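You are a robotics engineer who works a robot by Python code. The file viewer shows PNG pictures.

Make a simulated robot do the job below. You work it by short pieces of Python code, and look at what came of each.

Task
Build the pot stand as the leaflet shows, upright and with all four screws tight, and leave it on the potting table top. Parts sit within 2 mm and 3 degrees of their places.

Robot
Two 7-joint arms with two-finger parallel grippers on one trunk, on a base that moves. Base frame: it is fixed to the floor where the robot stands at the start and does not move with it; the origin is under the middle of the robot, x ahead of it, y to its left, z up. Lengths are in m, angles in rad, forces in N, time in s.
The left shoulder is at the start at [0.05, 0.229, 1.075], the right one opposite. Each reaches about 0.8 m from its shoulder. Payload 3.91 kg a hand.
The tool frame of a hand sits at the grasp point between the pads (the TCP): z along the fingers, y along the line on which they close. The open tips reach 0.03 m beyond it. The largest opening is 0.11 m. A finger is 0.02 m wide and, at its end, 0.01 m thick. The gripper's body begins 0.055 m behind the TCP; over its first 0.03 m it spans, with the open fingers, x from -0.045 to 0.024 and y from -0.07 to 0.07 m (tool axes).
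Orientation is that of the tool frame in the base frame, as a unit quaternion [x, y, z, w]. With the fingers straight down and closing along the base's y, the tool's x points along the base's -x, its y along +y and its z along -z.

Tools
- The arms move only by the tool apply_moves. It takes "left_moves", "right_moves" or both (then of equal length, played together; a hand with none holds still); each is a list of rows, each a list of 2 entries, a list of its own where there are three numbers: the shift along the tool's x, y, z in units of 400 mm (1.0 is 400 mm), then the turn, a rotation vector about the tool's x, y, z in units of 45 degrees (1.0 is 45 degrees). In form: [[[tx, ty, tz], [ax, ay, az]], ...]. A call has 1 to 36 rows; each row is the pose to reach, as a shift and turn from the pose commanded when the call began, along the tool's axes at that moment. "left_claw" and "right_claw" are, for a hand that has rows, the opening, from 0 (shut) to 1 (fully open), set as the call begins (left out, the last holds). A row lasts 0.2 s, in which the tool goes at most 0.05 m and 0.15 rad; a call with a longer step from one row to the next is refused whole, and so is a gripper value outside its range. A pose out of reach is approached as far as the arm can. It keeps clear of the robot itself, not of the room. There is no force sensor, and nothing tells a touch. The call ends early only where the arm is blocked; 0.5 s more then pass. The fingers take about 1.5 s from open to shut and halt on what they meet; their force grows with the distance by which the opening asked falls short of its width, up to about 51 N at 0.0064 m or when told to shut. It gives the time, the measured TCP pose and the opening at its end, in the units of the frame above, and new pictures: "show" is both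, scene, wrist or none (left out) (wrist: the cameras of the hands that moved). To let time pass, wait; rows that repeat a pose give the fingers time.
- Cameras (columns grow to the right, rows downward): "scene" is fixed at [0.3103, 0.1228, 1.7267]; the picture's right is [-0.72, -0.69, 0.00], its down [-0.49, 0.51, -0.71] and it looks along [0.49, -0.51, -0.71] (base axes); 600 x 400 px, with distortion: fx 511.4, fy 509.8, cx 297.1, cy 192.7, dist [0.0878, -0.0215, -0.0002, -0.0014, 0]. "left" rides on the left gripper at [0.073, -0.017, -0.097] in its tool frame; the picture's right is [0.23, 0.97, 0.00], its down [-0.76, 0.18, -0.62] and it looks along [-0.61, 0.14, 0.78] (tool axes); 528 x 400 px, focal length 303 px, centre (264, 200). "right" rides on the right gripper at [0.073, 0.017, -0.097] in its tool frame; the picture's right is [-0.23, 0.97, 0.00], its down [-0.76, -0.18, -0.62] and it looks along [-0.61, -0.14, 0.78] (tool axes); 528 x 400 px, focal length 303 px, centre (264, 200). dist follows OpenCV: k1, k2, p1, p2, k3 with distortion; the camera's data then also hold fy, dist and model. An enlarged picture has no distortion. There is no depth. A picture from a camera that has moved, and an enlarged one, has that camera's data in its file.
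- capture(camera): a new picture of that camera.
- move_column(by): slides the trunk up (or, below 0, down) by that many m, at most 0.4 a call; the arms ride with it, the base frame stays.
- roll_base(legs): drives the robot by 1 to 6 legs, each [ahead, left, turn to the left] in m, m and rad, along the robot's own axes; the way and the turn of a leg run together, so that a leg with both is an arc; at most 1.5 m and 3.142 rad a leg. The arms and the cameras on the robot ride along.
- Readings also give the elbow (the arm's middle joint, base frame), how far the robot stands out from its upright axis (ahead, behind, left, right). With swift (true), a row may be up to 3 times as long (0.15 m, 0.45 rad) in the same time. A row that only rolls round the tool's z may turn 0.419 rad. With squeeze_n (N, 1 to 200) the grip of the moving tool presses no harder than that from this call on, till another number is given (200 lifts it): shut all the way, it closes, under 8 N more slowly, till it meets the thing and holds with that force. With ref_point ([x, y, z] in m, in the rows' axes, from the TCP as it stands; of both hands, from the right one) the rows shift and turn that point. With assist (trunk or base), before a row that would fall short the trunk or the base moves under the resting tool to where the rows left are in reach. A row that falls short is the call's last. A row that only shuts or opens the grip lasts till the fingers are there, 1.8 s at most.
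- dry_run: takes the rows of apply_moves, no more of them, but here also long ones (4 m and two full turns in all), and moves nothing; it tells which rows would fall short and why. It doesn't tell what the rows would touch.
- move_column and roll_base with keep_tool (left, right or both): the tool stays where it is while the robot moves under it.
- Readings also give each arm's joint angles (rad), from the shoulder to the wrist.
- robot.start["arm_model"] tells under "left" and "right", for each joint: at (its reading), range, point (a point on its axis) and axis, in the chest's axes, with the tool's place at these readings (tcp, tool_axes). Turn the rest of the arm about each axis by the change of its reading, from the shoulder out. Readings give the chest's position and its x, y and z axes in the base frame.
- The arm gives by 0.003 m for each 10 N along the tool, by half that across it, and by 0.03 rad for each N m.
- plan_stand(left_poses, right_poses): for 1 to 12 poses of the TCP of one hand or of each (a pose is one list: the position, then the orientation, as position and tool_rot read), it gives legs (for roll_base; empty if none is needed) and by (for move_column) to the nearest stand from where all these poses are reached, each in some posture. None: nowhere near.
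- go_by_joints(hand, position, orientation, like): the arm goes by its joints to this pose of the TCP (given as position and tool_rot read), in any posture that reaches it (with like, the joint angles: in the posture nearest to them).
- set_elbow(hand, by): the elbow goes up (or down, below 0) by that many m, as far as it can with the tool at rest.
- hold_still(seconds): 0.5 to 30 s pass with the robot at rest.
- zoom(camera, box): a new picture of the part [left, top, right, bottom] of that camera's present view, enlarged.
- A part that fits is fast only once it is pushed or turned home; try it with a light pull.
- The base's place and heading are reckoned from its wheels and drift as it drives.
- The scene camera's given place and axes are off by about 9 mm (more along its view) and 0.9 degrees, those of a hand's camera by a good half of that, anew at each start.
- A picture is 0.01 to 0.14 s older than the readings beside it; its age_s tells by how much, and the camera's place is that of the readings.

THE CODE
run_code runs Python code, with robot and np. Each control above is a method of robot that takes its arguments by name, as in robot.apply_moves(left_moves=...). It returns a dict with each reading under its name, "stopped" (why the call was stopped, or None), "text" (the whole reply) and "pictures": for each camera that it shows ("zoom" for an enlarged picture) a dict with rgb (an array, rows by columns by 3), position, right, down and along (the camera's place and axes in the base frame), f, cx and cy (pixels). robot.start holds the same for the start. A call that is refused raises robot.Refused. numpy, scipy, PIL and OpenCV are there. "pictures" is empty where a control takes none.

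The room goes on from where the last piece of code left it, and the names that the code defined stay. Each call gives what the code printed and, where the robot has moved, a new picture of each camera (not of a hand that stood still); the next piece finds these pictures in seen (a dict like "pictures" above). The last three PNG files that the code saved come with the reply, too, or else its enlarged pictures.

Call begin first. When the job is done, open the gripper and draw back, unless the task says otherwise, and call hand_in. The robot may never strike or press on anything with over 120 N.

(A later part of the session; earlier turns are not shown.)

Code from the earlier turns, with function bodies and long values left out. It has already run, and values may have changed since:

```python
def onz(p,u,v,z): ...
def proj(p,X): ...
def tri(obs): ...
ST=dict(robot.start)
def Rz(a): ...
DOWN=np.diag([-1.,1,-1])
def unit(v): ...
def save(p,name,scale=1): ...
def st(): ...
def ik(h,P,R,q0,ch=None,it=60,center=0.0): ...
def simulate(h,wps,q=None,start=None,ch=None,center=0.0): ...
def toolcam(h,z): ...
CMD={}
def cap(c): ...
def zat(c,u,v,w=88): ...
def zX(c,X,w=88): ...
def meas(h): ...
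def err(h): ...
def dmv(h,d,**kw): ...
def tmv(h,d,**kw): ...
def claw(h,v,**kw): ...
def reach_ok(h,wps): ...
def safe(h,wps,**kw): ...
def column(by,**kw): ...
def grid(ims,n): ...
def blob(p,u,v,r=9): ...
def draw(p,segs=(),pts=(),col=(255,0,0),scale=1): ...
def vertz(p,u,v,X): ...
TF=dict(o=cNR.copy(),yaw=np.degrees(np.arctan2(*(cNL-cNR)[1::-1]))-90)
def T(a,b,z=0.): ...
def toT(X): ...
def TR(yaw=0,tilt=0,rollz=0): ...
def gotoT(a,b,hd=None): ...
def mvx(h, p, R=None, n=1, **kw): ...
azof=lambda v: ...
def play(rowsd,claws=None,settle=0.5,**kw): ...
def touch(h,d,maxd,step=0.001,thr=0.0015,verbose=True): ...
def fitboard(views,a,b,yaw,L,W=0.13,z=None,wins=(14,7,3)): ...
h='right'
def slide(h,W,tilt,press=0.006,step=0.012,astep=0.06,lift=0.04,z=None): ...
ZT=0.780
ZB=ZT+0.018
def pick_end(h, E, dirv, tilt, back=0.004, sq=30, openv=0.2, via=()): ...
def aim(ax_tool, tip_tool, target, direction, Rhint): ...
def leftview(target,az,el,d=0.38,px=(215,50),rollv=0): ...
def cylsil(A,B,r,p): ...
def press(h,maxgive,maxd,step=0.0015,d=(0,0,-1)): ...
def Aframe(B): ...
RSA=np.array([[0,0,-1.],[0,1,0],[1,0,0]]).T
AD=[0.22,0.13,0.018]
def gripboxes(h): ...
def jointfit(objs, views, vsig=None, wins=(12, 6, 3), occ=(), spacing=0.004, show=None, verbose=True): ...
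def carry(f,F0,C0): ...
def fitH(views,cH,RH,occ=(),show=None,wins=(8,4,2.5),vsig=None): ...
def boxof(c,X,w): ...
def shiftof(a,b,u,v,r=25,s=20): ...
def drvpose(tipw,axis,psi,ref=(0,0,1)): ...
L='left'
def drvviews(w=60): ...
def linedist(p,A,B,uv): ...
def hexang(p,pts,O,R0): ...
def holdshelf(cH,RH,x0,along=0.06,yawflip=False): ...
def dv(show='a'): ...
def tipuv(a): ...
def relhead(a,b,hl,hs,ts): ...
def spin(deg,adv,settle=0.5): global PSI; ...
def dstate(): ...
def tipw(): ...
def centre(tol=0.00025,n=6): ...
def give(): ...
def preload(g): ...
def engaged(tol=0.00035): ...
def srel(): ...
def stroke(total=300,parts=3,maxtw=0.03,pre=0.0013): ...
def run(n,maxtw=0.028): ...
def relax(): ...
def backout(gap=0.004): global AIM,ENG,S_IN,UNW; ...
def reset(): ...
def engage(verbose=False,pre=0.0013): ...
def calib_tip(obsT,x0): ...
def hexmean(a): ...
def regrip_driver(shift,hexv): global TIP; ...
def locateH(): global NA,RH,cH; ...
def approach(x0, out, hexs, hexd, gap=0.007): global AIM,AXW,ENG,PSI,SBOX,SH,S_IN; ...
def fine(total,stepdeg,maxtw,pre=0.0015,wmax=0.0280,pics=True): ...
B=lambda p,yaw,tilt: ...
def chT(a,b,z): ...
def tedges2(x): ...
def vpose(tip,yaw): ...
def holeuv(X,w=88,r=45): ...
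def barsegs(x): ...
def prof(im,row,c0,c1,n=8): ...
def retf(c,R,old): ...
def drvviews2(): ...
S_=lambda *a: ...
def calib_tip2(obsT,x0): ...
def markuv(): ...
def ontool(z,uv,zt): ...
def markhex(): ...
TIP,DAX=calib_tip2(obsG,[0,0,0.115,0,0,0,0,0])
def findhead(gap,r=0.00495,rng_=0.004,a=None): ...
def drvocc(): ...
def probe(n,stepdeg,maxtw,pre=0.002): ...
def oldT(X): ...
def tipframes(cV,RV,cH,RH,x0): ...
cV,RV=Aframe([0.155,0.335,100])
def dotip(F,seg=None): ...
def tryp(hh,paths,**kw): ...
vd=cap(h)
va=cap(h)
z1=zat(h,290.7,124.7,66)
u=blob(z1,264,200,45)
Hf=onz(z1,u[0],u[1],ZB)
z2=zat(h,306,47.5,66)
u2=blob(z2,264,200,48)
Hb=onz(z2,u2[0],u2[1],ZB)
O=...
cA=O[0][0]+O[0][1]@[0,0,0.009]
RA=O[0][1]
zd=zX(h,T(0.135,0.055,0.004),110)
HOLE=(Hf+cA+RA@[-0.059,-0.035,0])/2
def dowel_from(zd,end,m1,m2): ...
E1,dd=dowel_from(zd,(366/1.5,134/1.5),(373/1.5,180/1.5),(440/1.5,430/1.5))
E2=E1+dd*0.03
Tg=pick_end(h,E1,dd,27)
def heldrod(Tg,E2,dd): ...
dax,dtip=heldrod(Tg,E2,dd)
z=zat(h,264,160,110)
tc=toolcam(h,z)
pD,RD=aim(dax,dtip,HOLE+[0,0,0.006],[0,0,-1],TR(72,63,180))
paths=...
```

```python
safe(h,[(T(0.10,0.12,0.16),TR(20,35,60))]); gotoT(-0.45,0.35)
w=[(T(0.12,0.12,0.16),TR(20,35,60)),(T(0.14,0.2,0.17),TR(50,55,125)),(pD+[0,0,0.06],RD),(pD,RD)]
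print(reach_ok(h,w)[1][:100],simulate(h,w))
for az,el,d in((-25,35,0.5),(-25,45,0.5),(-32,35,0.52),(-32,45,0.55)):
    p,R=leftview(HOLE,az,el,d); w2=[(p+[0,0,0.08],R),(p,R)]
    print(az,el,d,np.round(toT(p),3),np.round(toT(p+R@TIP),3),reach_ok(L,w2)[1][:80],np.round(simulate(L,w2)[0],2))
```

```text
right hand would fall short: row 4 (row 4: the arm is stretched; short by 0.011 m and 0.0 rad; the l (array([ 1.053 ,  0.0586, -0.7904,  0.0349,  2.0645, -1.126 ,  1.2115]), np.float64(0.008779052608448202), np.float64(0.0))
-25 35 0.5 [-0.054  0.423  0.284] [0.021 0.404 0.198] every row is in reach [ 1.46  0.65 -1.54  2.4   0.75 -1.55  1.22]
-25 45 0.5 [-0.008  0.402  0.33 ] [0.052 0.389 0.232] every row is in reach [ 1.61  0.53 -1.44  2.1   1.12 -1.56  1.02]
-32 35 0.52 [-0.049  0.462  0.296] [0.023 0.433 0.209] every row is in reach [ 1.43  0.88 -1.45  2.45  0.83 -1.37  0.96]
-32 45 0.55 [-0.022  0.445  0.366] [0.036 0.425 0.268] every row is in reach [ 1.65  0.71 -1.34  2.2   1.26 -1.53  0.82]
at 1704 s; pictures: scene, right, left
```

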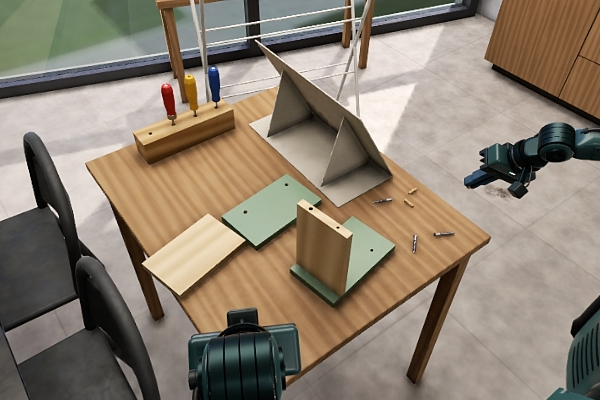

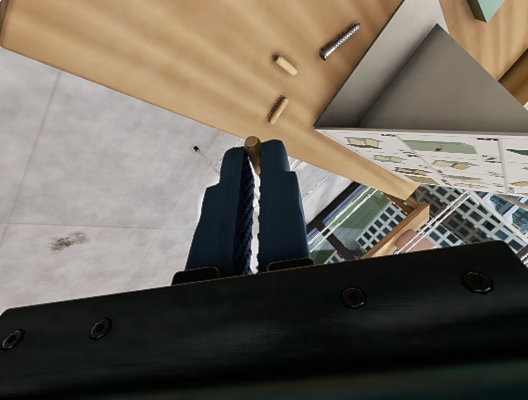

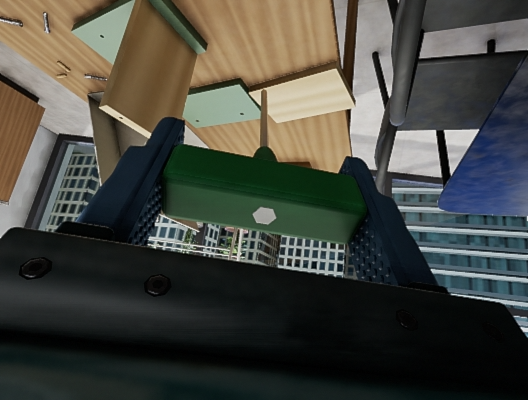

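```python
column(-0.07,keep_tool='both'); gotoT(-0.43,0.36)
pD,RD=aim(dax,dtip,HOLE+[0,0,0.006],[0,0,-1],TR(62,63,180))
w=[(T(0.12,0.12,0.16),TR(20,35,60)),(T(0.14,0.2,0.17),TR(45,55,125)),(pD+[0,0,0.06],RD),(pD,RD)]
print(reach_ok(h,w)[1][:100],simulate(h,w))
p,R=leftview(HOLE,-28,40,0.5); w2=[(p+[0,0,0.05],R),(p,R)]
print(np.round(toT(p),3),np.round(toT(p+R@TIP),3),reach_ok(L,w2)[1][:80],np.round(simulate(L,w2)[0],2))
safe(L,w2); safe(h,w[:3])
zl=zX(L,HOLE,66); u=blob(zl,*proj(zl,HOLE),40); print(u,toT(onz(zl,u[0],u[1],ZB)),toT(HOLE)); save(zl,'a')
```

```text
every row is in reach (array([ 0.7836,  0.4939, -0.8718,  1.1249,  1.8134, -0.7326,  1.9978]), np.float64(1.392370121945064e-07), np.float64(0.6393622978123212))
[-0.025  0.425  0.308] [0.042 0.405 0.216] every row is in reach [ 1.75  0.62 -1.41  2.28  1.21 -1.55  1.08]
(np.float64(265.22113241564216), np.float64(201.49453660573582), np.float64(1086.3564356435643)) [0.2008 0.2833 0.018 ] [0.2006 0.2828 0.018 ]
at 1716 s; pictures: scene, right, left, a.png
```

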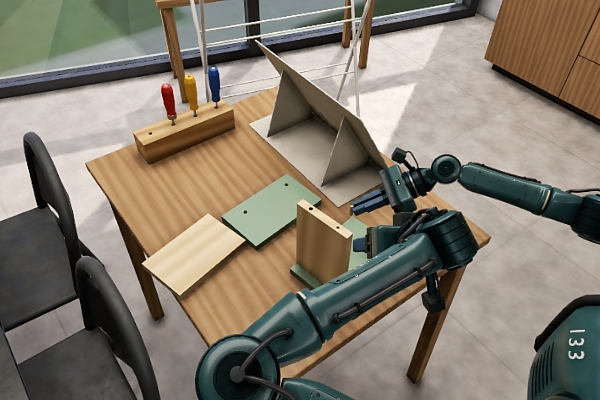

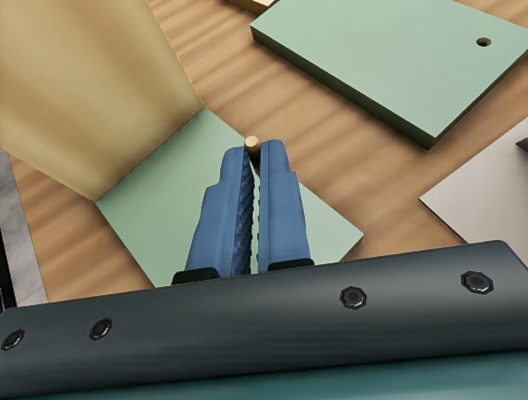

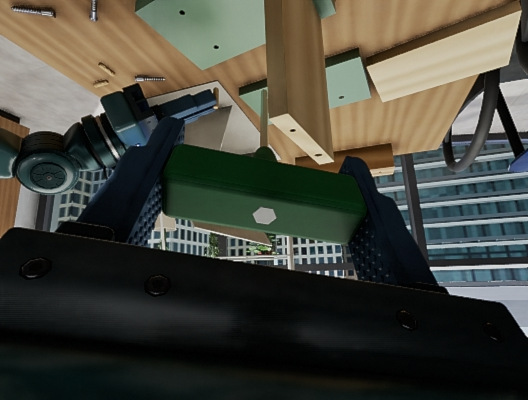

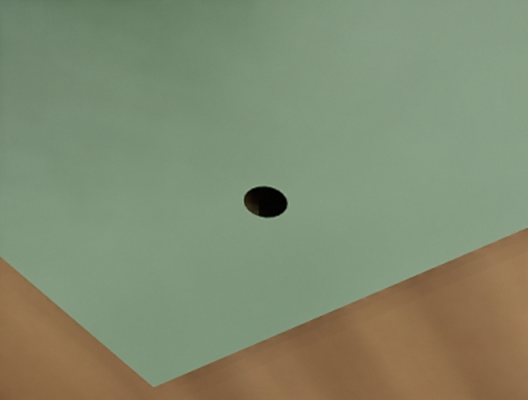

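```python
HOLE=(HOLE+onz(zl,u[0],u[1],ZB))/2
pD,RD=aim(dax,dtip,HOLE+[0,0,0.0025],[0,0,-1],TR(62,63,180))
mvx(h,pD+[0,0,0.01],RD,step=0.015); mvx(h,pD,RD,step=0.005); print(meas(h)[0]-pD)
def dowelpics():
    a=zX(L,HOLE+[0,0,0.008],44); b=zat(h,262,165,80); pm,Rm=meas(h); tp=pm+Rm@dtip; ax=Rm@dax
    circ=[HOLE+0.0042*np.array([np.cos(t),np.sin(t),0]) for t in np.linspace(0,2*np.pi,13)]; cs=list(zip(circ[:-1],circ[1:]))
    save(grid([draw(a,cylsil(tp,tp-ax*0.03,0.004,a),[tp],scale=1.5),draw(b,cylsil(tp,tp-ax*0.03,0.004,b)+cs,[tp],scale=1.5)],2),'a'); return a,b
a,b=dowelpics()
```

```text
[-0.0003 -0.     -0.0001]
at 1721 s; pictures: scene, right, a.png
```

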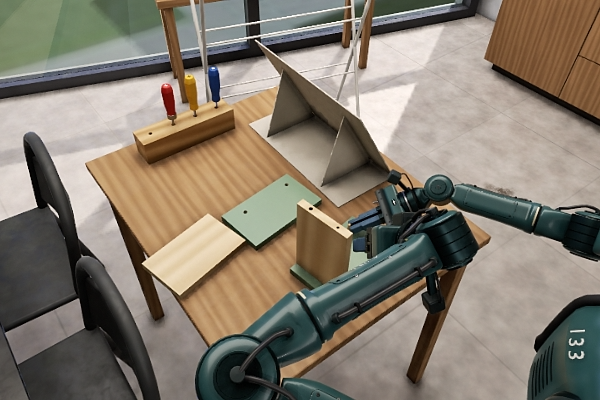

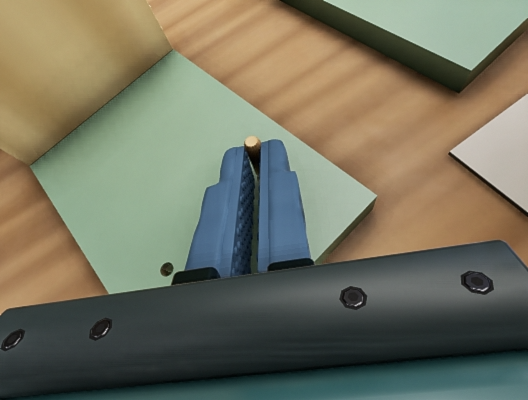

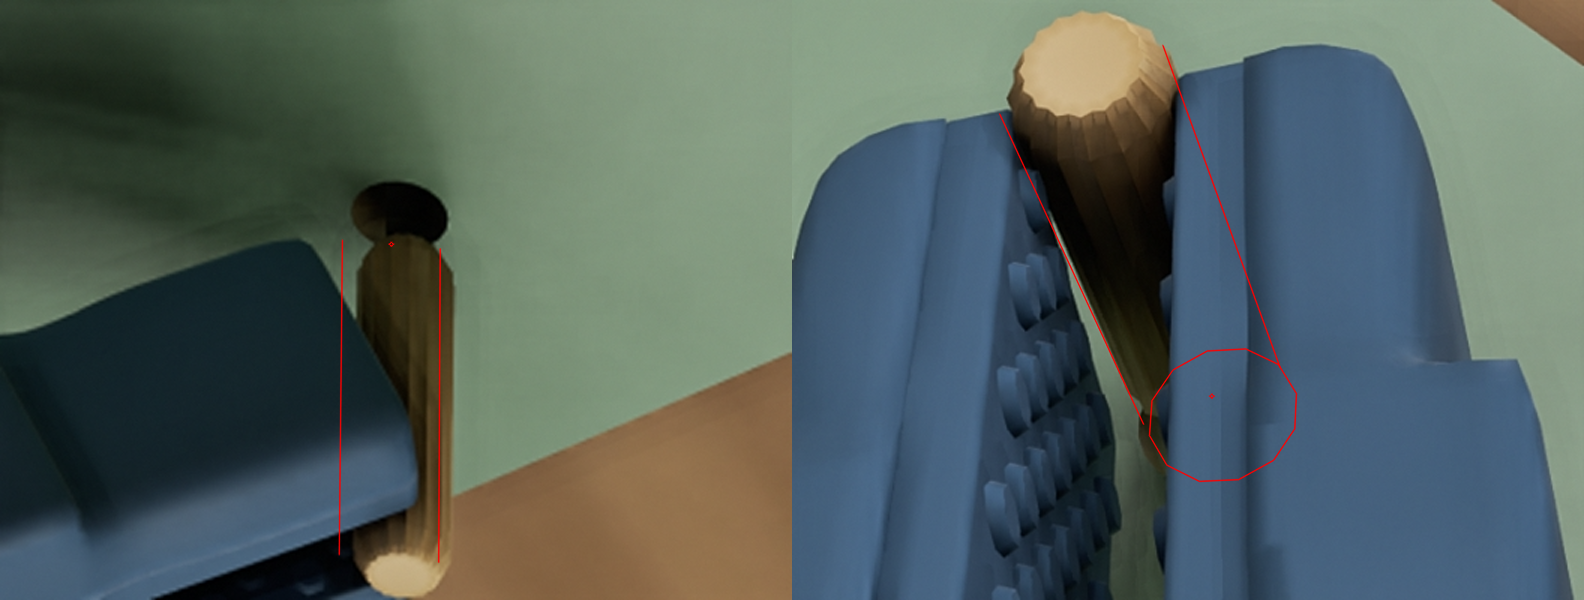

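```python
d_=-0.0008*CMD[h][1][:,1]-0.0005*a['right']; d_[2]=0; dmv(h,d_)
log=press(h,0.0025,0.0115,step=0.001); print(err(h))
a,b=dowelpics()
```

```text
travel,give [(0.7, 0.3), (2.0, -0.0), (3.2, -0.2), (4.7, -0.7), (4.8, 0.2), (6.2, -0.2), (6.7, 0.3), (7.3, 0.7), (8.4, 0.6), (9.5, 0.5), (10.2, 0.8), (12.0, -0.0)]
(array([-0.9947,  0.0767,  0.3743]), array([-2.4527,  1.2218,  0.222 ]))
at 1734 s; pictures: scene, right, a.png
```

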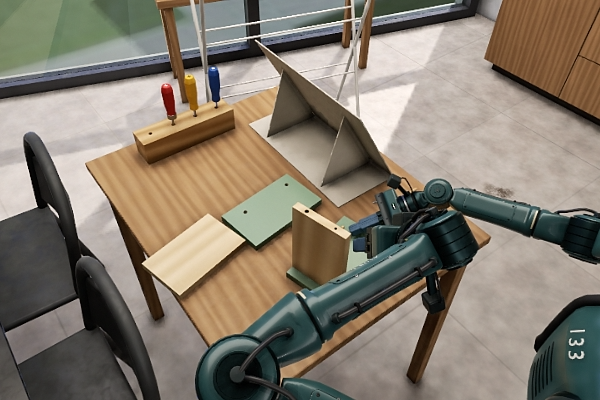

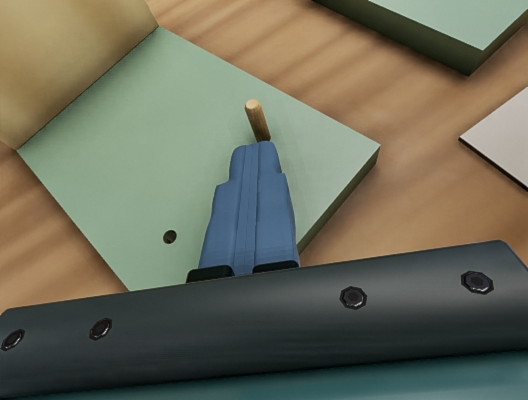

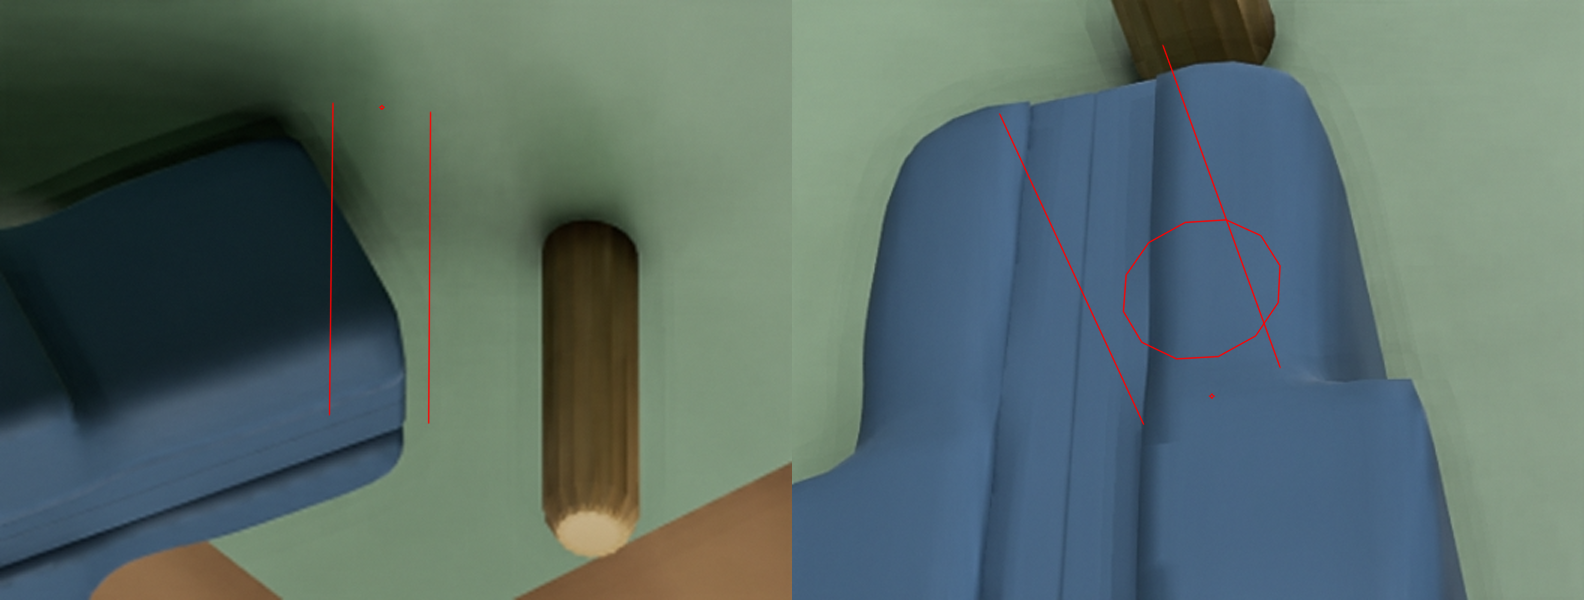

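```python
tmv(h,[0,0,-0.02],step=0.01); dmv(h,[0,0,0.02])
Hn=onz(a,590/1.5,250/1.5,ZB); print(toT(Hn))
a=zX(L,Hn+[0,0,0.012],44); b=zX(h,Hn+[0,0,0.012],80); save(grid([a,b],2),'a',1.5)
```

```text
[0.2101 0.2966 0.018 ]
at 1736 s; pictures: scene, right, a.png
```

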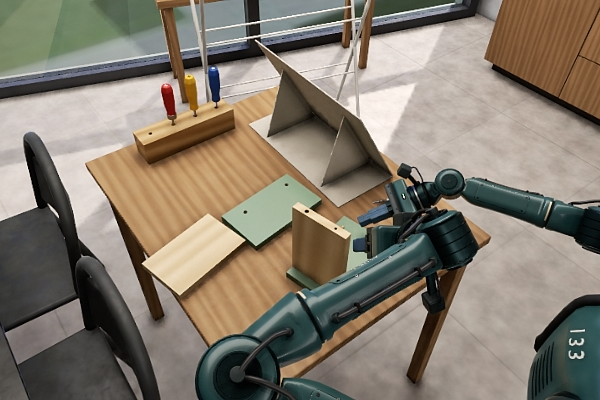

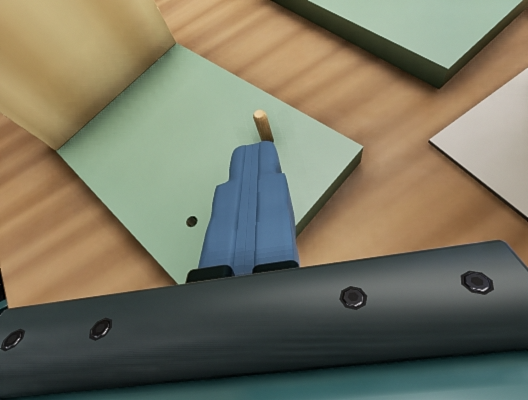

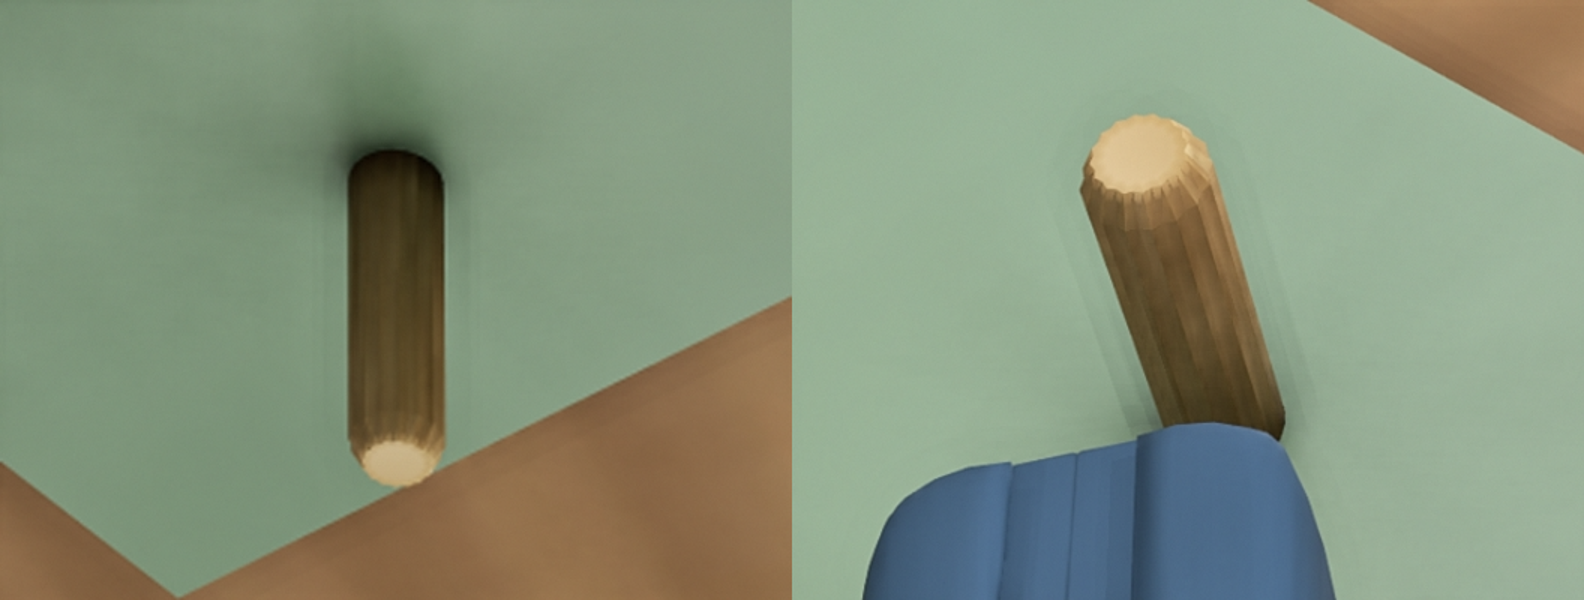

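```python
top,e=tri([(a,398/1.5,464/1.5),(b,347/1.5,156/1.5)]); base=onz(a,396/1.5,182/1.5,ZB); print(toT(top),toT(base),toT(onz(b,432/1.5,425/1.5,ZB)),e,'height',top[2]-ZB)
Rv=TR(10,0,0); pv=top+[0,0,0.03]
tryp(h,[[(CMD[h][0]+[0,0,0.05],None),(T(0.16,0.23,0.17),TR(45,45,s*125)),(T(0.18,0.25,0.17),TR(25,20,s*60)),(pv+[0,0,0.05],Rv)] for s in(1,-1)],squeeze_n=200,claw=0)
mvx(h,pv+[0,0,0.004],Rv,step=0.015); print(meas(h)[0]-pv)
save(grid([zX(L,top,66),zX(h,top,110)],2),'a',1.3)
```

```text
[0.2099 0.2961 0.0451] [0.2104 0.2962 0.018 ] [0.2095 0.296  0.018 ] [0.0004893830282972429, 0.0004893830282973072] height 0.027102514797153088
path 0
Traceback (most recent call last):
  File "code194", line 4, in <module>
    mvx(h,pv+[0,0,0.004],Rv,step=0.015); print(meas(h)[0]-pv)
    ~~~^^^^^^^^^^^^^^^^^^^^^^^^^^^^^^^^
  File "code49", line 5, in mvx
    safe(h,[(p,R)],**kw)
    ~~~~^^^^^^^^^^^^^^^^
  File "code29", line 62, in safe
    if not ok: raise RuntimeError(t)
               ^^^^^^^^^^^^^^^^^^^^^
RuntimeError: right hand would fall short: row 1 (row 1: the arm is stretched; short by 0.034 m and 0.0 rad; the last pose is in reach with the trunk moved by -0.05 m; with assist the robot looks for a place from which the rows are in reach)
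at 1742 s; pictures: scene, right
```

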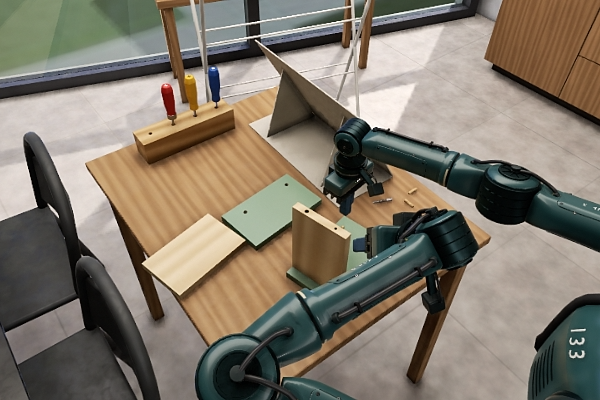

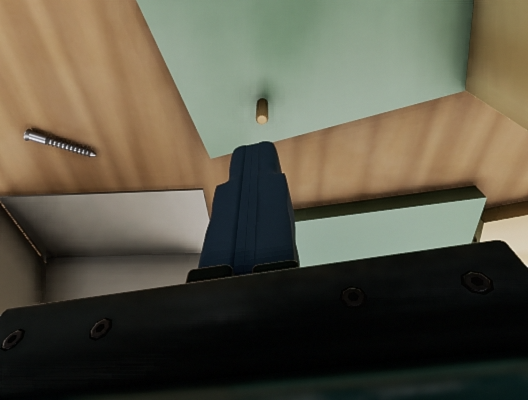

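```python
safe(L,[(CMD[L][0]+Rz(TF['yaw'])@[0.0,0.10,0.06],None),B([0.38,0.30,1.17],-30,35)])
dmv(h,Rz(TF['yaw'])@[-0.04,0,0.02])
gotoT(-0.36,0.42,)
mvx(h,pv+[0,0,0.05],Rv); z=zX(h,top,88); save(z,'a',1.5); print(proj(z,top)*1.5,proj(z,base)*1.5); st()
```

```text
[392.4801 298.8451] [399.7078 161.1027]
left [ 0.625  -0.0449  1.1713] [ 0.309  0.902 -0.098  0.286] 0.0751 [ 1.775  1.435 -1.121  2.166  1.813 -1.492  0.284] [0.3788, 0.2247, 1.1708]
right [ 0.7547 -0.4936  0.9063] [-0.017  1.    -0.001  0.   ] 0.0 [ 1.375  0.36  -1.405  1.129  1.365 -1.58   0.586] [0.5002, -0.6527, 1.0962]
base [0.2018, -0.287, -0.135] chest [0.2015, -0.2883, 1.1526] out [0.622, 0.295, 0.598, 0.388] t 1750.1
at 1750 s; pictures: scene, left, a.png
```

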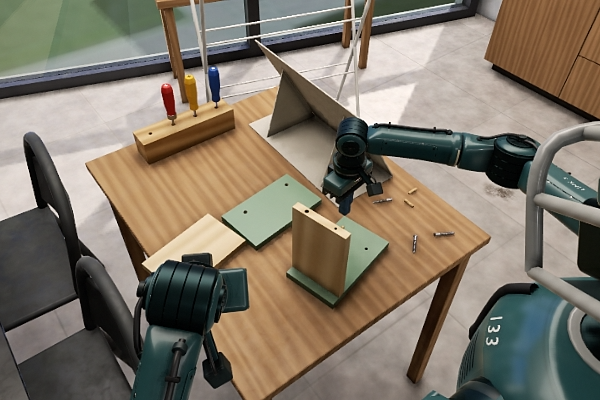

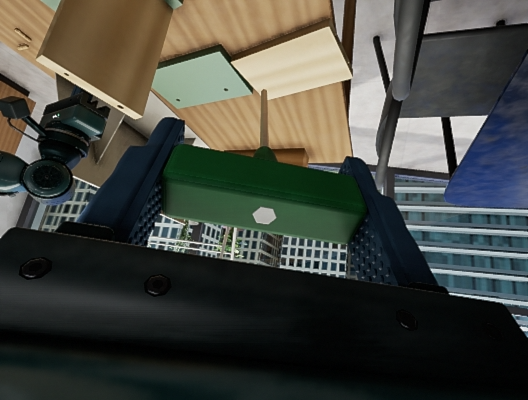

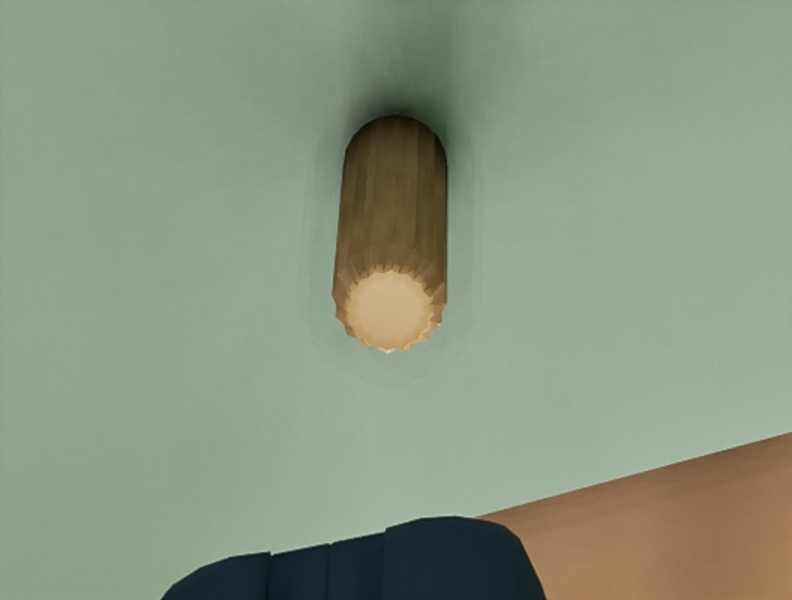

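```python
top=onz(z,389/1.5,309/1.5,top[2]); pv=top+[0,0,0.03]
mvx(h,pv+[0,0,0.003],Rv,step=0.015); print(meas(h)[0]-pv)
log=press(h,0.015,0.03,step=0.0015); zt=meas(h)[0][2]-0.03; print('fingertip above A',zt-ZB)
dmv(h,[0,0,0.06],step=0.01); z=zX(h,top,88); save(z,'a',1.5)
```

```text
[-0.0013 -0.0006  0.0031]
travel,give [(1.6, -0.1), (2.8, 0.2), (3.6, 0.9), (3.9, 2.1), (4.3, 3.2), (4.8, 4.2), (5.8, 4.7), (6.5, 5.5), (7.0, 6.5), (7.3, 7.7), (7.5, 9.0), (8.7, 9.3), (10.0, 9.5), (10.4, 10.6), (11.2, 11.3), (11.7, 12.3), (12.3, 13.2), (12.4, 14.6), (11.9, 16.6)]
fingertip above A 0.018345885706443688
at 1772 s; pictures: scene, right, a.png
```

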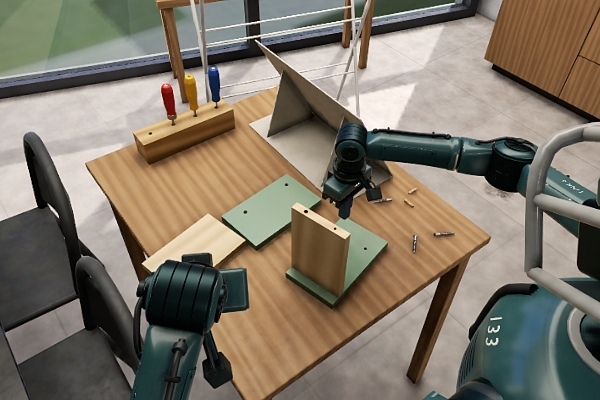

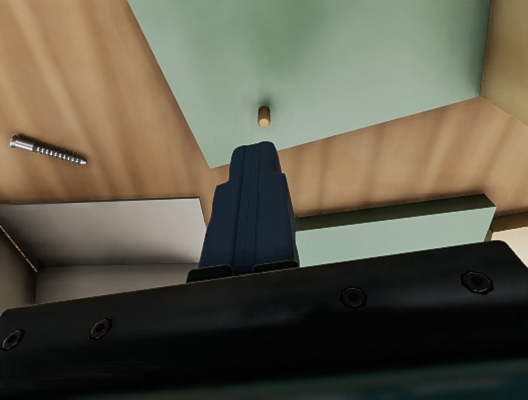

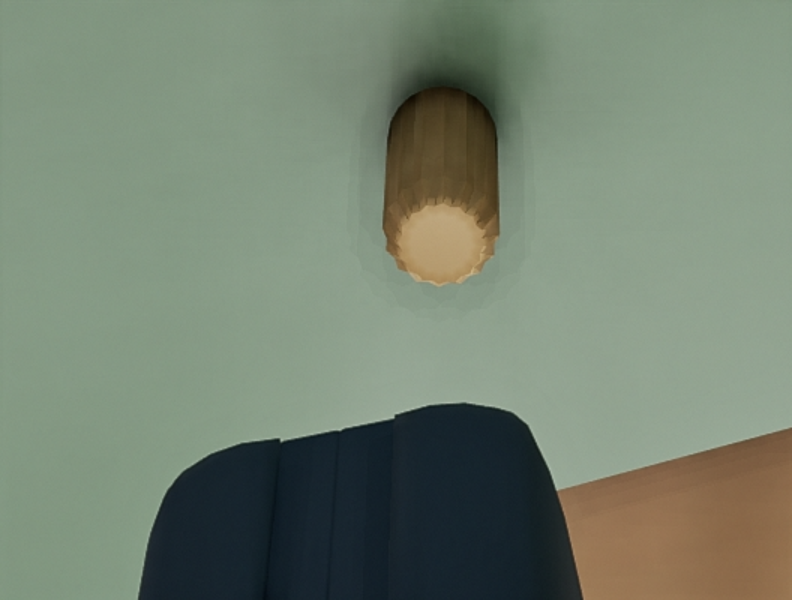

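```python
b0=onz(z,443/1.5,140/1.5,ZB); print('protrusion',vertz(z,441/1.5,244/1.5,b0)-ZB)
safe(h,[(T(0.16,0.26,0.20),TR(25,0))],claw=0.6); va=cap(h)
def fitV(views,cA,RA,shelves=(0.081,),occ=(),wins=(12,6,3),sig=0.006,show=None):
    O,V=jointfit([dict(c=cA-RA@[0,0,0.009],R=RA,dims=AD,sig=[sig,sig,0.0005,0.001,0.001,0.04])],views,occ=list(occ)+[(cA+RA@[x0,0,0.1],RA@RSA,[0.2,0.134,0.022]) for x0 in shelves],wins=wins,vsig=[[1e-4]*6]*len(views),show=show)
    c=O[0][0]+O[0][1]@[0,0,0.009]; c[2]=ZB; R=Rz(azof(O[0][1][:,0])); print('A at',toT(c),azof(R[:,0])-TF['yaw']); return c,R
cA=cA+np.r_[(b0-(cA+RA@[-0.059,-0.035,0]))[:2],0]
cA,RA=fitV([va],cA,RA,occ=gripboxes(h),wins=(16,8,4,2.5),show='a'); print('dowel off',(b0-(cA+RA@[-0.059,-0.035,0]))*1000)
def spinframes(cA,RA,B2,lift=0.012,dyaw=None):
    c2,R2=Aframe(B2); dy=(azof(R2[:,0])-azof(RA[:,0])+180)%360-180 if dyaw is None else dyaw; n=max(4,int(abs(dy)/4))
    return [(cA+[0,0,lift*k/3],RA) for k in range(4)]+[(cA+(c2-cA)*k/n+[0,0,lift],Rz(dy*k/n)@RA) for k in range(1,n+1)]+[(c2+[0,0,lift*k/3],Rz(dy)@RA) for k in(2,1,0)]
F=spinframes(cA,RA,[0.15,0.33,-20])
for fl in(0,180):
    toptool=lambda f:(f[0]+f[1]@[0.081,0,0.18],f[1]@Rz(-90+fl)@DOWN)
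    w=[(T(0.16,0.30,0.31),TR(25+fl/2)),(toptool(F[0])[0]+[0,0,0.07],toptool(F[0])[1])]+[toptool(f) for f in F[::5]]+[toptool(F[-1])]
    print(fl,reach_ok(h,w)[1][:120],simulate(h,w))
```

```text
protrusion 0.017854978771848495
joint n 151 med 0.16 inl 0.82
A at [0.1635 0.3458 0.018 ] 104.2992578393623
dowel off [-0.77    1.7378  0.    ]
0 every row is in reach (array([ 1.4654,  0.3015, -1.3076,  1.0435,  1.3652, -1.7183,  2.6405]), np.float64(7.033466067772026e-08), np.float64(0.10081946797843444))
180 every row is in reach (array([ 1.4828,  0.3062, -1.3433,  1.0441,  1.3959, -1.7009, -0.4976]), np.float64(7.073976079920456e-08), np.float64(0.11368071714082628))
at 1773 s; pictures: scene, right, a.png
```

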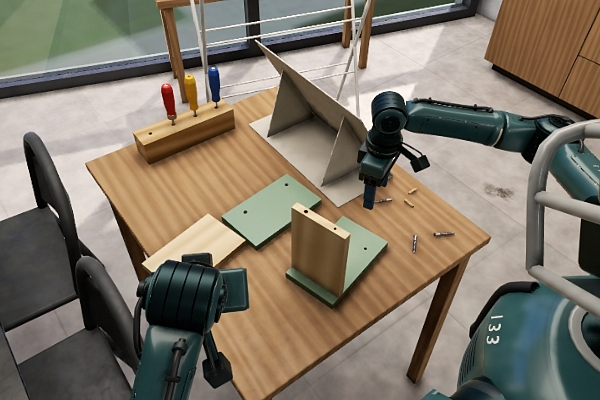

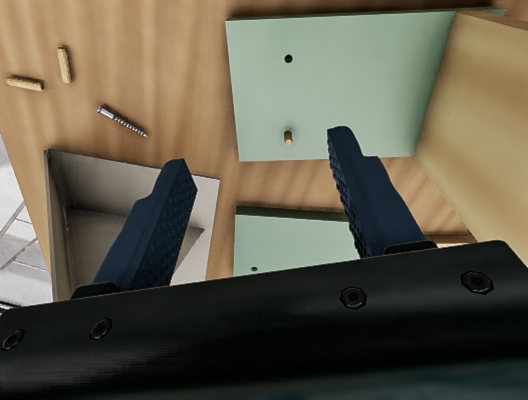

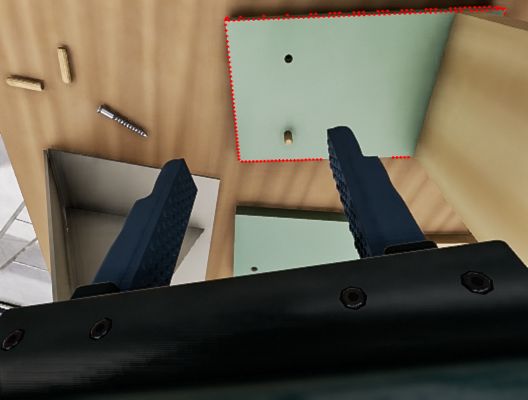

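```python
column(0.08)
def dospin(F,x0=0.081,fl=0,via=()):
    toptool=lambda f:(f[0]+f[1]@[x0,0,0.18],f[1]@Rz(-90+fl)@DOWN)
    pg,Rg=toptool(F[0])
    ok,t=reach_ok(h,list(via)+[(pg+[0,0,0.075],Rg)]+[toptool(f) for f in F[::5]]+[toptool(F[-1])])
    if not ok: raise RuntimeError(t)
    safe(h,list(via)+[(pg+[0,0,0.075],Rg)],claw=0.4); mvx(h,pg+[0,0,0.06],Rg); mvx(h,pg,Rg,step=0.015)
    w=claw(h,0,squeeze_n=200); print('width',w,err(h))
    if not 0.015<w<0.02: raise RuntimeError('bad grip')
    C0=CMD[h]; return [carry(f,F[0],C0) for f in F[1:]]
rows=dospin(F,via=[(T(0.16,0.28,0.32),TR(20))])
play({h:rows[:3]}); print(err(h)); a=zX('scene',cA+[0,0,0.05],160); save(a,'a')
```

```text
width 0.0176 (array([-0.5378, -0.7842, -1.0194]), array([-1.9351, -0.4661, -0.6222]))
(array([ 0.3819, -1.3064, -0.3852]), array([ 4.8222,  0.1656, -2.1041]))
at 1786 s; pictures: scene, right, left, a.png
```

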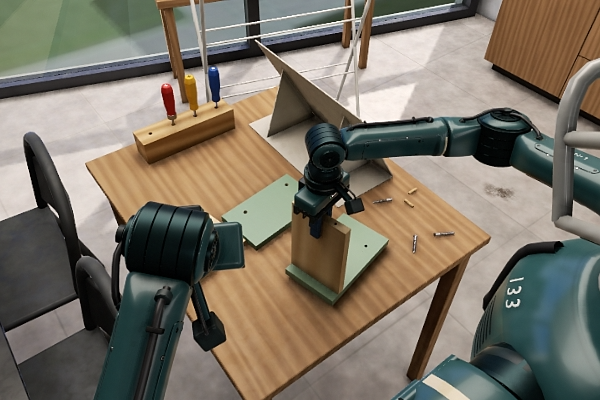

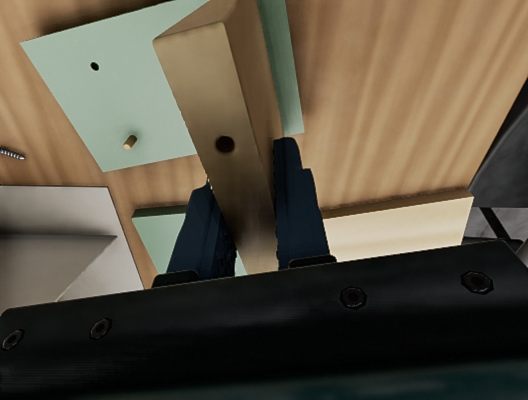

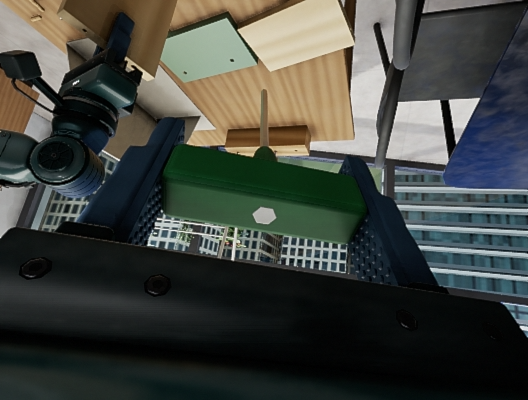

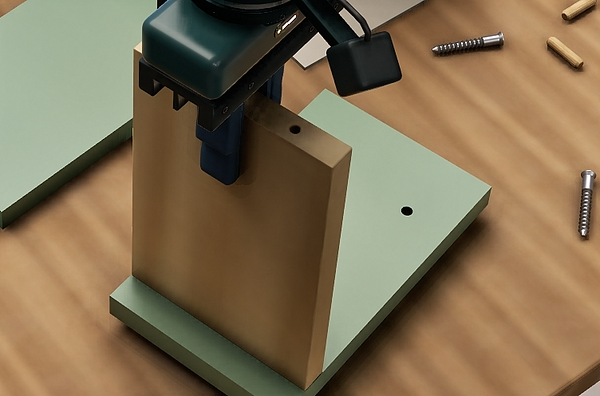

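```python
play({h:rows[3:-3]}); print(err(h)); play({h:rows[-3:]}); print(err(h))
e,ok=touch(h,[0,0,-1],0.003,thr=0.0008)
claw(h,0.22); claw(h,0.45); dmv(h,[0,0,0.09],step=0.02)
cA,RA=F[-1]
tryp(h,[[(T(0.22,0.45,0.31),TR(-50)),(T(0.25,0.56,0.20),TR(0,10))]],claw=1.0)
vb=cap(h); save(vb,'a',2); st()
```

```text
(array([-0.1615, -0.6026, -0.8359]), array([ 1.3289, -0.7535, -1.4685]))
(array([-0.5353, -1.164 , -0.3353]), array([ 2.0026,  2.3834, -0.6866]))
touch [0.8, 1.8] at [ 0.7703 -0.4909  0.9787]
0 right hand would fall short: row 2 (row 2: joint 2 at its end (1 is at the shoulder); short by 0.093 m and 0.524 rad; no clear posture reach
Traceback (most recent call last):
  File "code199", line 5, in <module>
    tryp(h,[[(T(0.22,0.45,0.31),TR(-50)),(T(0.25,0.56,0.20),TR(0,10))]],claw=1.0)
    ~~~~^^^^^^^^^^^^^^^^^^^^^^^^^^^^^^^^^^^^^^^^^^^^^^^^^^^^^^^^^^^^^^^^^^^^^^^^^
  File "code185", line 6, in tryp
    raise RuntimeError('no path')
RuntimeError: no path
at 1802 s; pictures: scene, right
```

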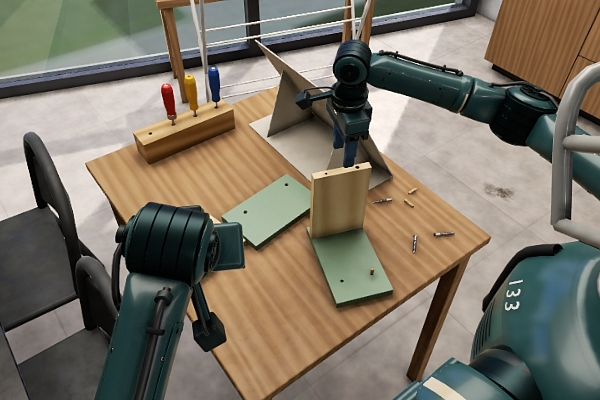

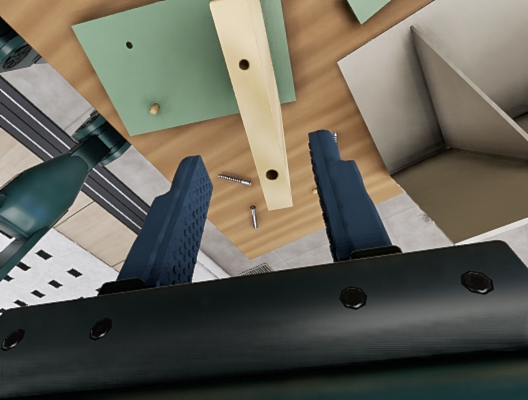

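```python
vA=cap(h); cA,RA=fitV([vA],cA,RA,occ=gripboxes(h))
safe(h,[(T(0.18,0.28,0.32),TR(-50)),(T(0.14,0.25,0.32),TR(0,10))],claw=1.0)
gotoT(-0.35,0.70)
safe(h,[(T(0.24,0.58,0.20),TR(0,10))])
vb=cap(h); save(vb,'a',2); st()
```

```text
joint n 142 med 0.15 inl 1.0
A at [0.1509 0.3293 0.018 ] -20.23416998020515
left [0.6785 0.227  1.2514] [ 0.308  0.902 -0.098  0.286] 0.0751 [ 1.834  1.426 -1.164  2.154  1.826 -1.503  0.286] [0.4318, 0.4972, 1.2504]
right [ 0.8215 -0.2162  0.9817] [ 0.071  0.994 -0.007  0.085] 0.11 [ 1.347  0.4   -1.386  1.251  1.216 -1.484  0.843] [0.5485, -0.3903, 1.1658]
base [0.2577, -0.0164, -0.135] chest [0.2565, -0.0157, 1.2257] out [0.62, 0.295, 0.598, 0.4] t 1811.5
at 1811 s; pictures: scene, right, left, a.png
```

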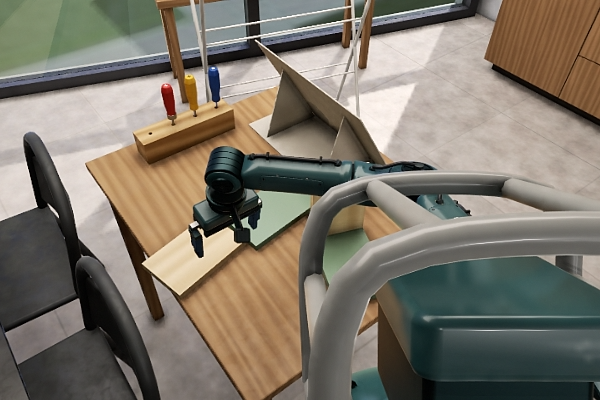

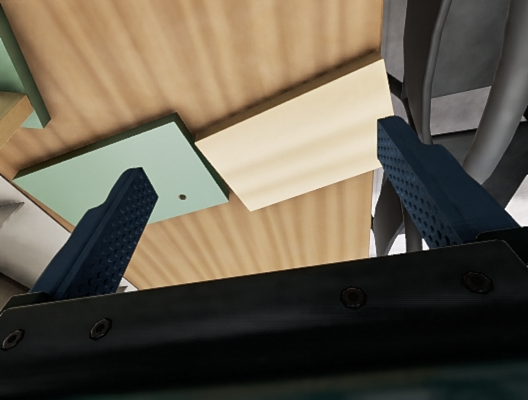

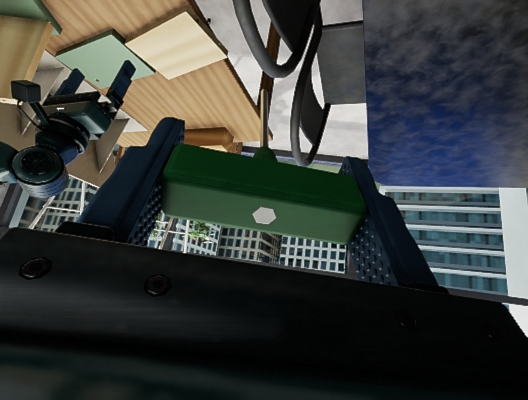

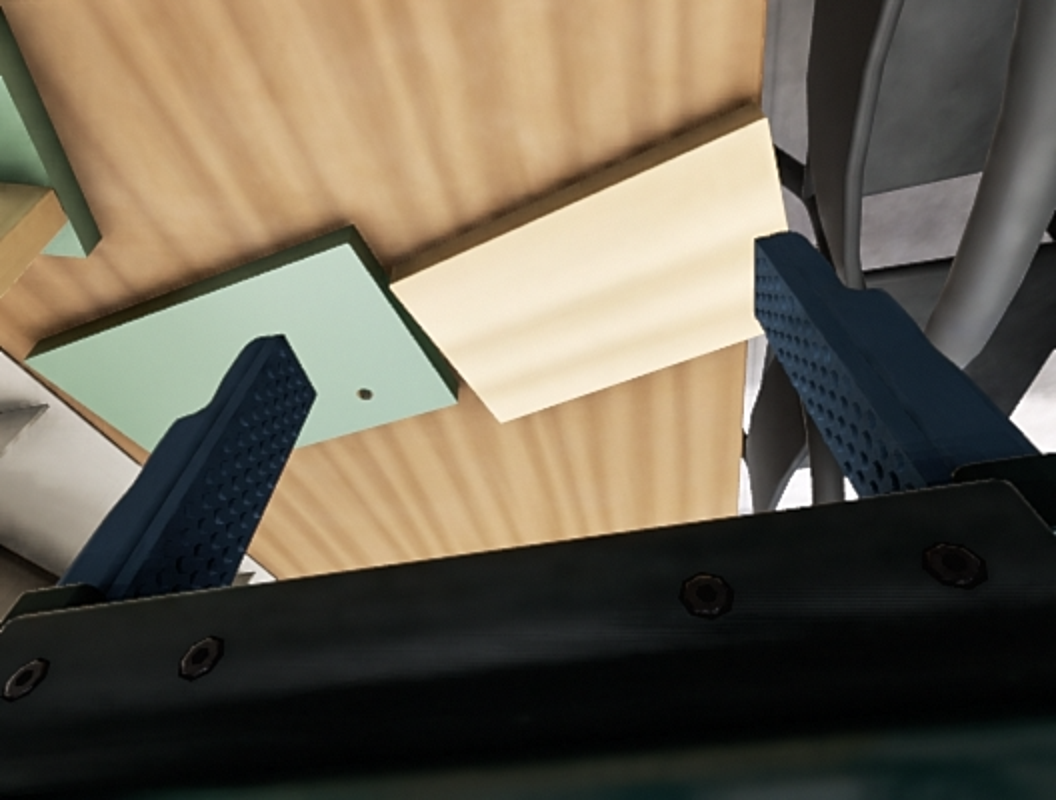

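```python
P=[toT(onz(vb,u/2,v/2,ZB)) for u,v in((390,285),(766,119),(501,421))]; c=(P[1]+P[2])/2
Bs1=fitboard([vb],c[0],c[1],azof(P[1]-P[0]),0.2,wins=(5,3)); print(Bs1)
P=[toT(onz(vb,u/2,v/2,ZB)) for u,v in((27,360),(348,242),(458,402))]; c=(P[0]+P[2])/2
BB=fitboard([vb],c[0],c[1],azof(P[0]-P[1]),0.22,wins=(5,3)); print(BB)
def hookpose(Bc,yaw,tilt,gap=0.0,half=0.065,zt=0.005,side=0.0):
    # fingers behind the far long edge of a board centred at Bc whose edge normal points to 'yaw'
    R=TR(yaw,tilt); n=Rz(yaw)@[1,0,0]; s=Rz(yaw)@[0,1,0]; d=half+gap+(0.018-zt)*np.tan(np.radians(tilt))
    return T(Bc[0]+n[0]*d+s[0]*side,Bc[1]+n[1]*d+s[1]*side,zt)-R@[0.01,0,0.03],R
for a_,z_ in((-0.35,1.22),(-0.30,1.16),(-0.30,1.1),(-0.27,1.14)):
    for tl in(15,30):
        o=[]
        for p,R in(hookpose(Bs1,15,tl,0.008),hookpose([0.2,0.58],5,tl),hookpose([0.017,0.575],0,tl)):
            q,e,m=ik(h,p,R,ST['right_joint angles'],ch=chT(a_,0.72,z_),center=0.1); o.append((round(float(e*1000),1),round(float(q[3]),2),round(float(m.min()),2)))
        print(a_,z_,tl,o)
```

```text
fit n 86 med 0.36 inl 0.97
[  0.37     0.6022 103.108 ]
fit n 86 med 0.05 inl 0.94
[  0.3783   0.3813 -82.5201]
-0.35 1.22 15 [(144.6, 0.05, 0.02), (0.0, 0.86, 0.67), (0.0, 1.8, 0.71)]
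-0.35 1.22 30 [(122.3, 0.05, 0.02), (0.0, 1.15, 0.81), (0.0, 1.92, 0.59)]
-0.3 1.16 15 [(71.2, 0.05, 0.02), (0.0, 1.34, 0.77), (0.0, 2.1, 0.41)]
-0.3 1.16 30 [(30.1, 0.05, 0.02), (0.0, 1.55, 0.9), (0.0, 2.22, 0.3)]
-0.3 1.1 15 [(56.3, 0.05, 0.02), (0.0, 1.42, 0.67), (0.0, 2.19, 0.32)]
-0.3 1.1 30 [(10.5, 0.03, 0.0), (0.0, 1.64, 0.8), (0.0, 2.33, 0.18)]
-0.27 1.14 15 [(34.7, 0.05, 0.02), (0.0, 1.52, 0.72), (0.0, 2.23, 0.28)]
-0.27 1.14 30 [(0.0, 0.53, 0.49), (0.0, 1.72, 0.8), (0.0, 2.34, 0.17)]
at 1811 s; pictures: none, as the robot has not moved
```

```python
column(-0.06); r=gotoT(-0.31,0.72); print(r.get('stopped'))
claw(h,0.7)
W=[(0.345,0.597,5),(0.30,0.597,5),(0.22,0.585,3),(0.17,0.578,0)]
slide(h,W,25,press=0.002)
safe(h,[(T(0.12,0.58,0.20),TR(0,5))],claw=1.0); vb=cap(h); save(vb,'a',2)
```

```text
None
press (array([0.6021, 1.3878, 2.3854]), array([-1.786 , -2.6221,  4.7494]))
   (array([-0.8455,  0.9721,  2.4563]), array([-1.9198, -6.2493,  3.8021]))
   (array([-0.1527, -0.2279,  1.7645]), array([0.1336, 0.1712, 1.1531]))
   (array([ 0.1156,  0.7597, -0.5063]), array([ 0.2876, -3.2125,  1.8481]))
at 1831 s; pictures: scene, right, left, a.png
```

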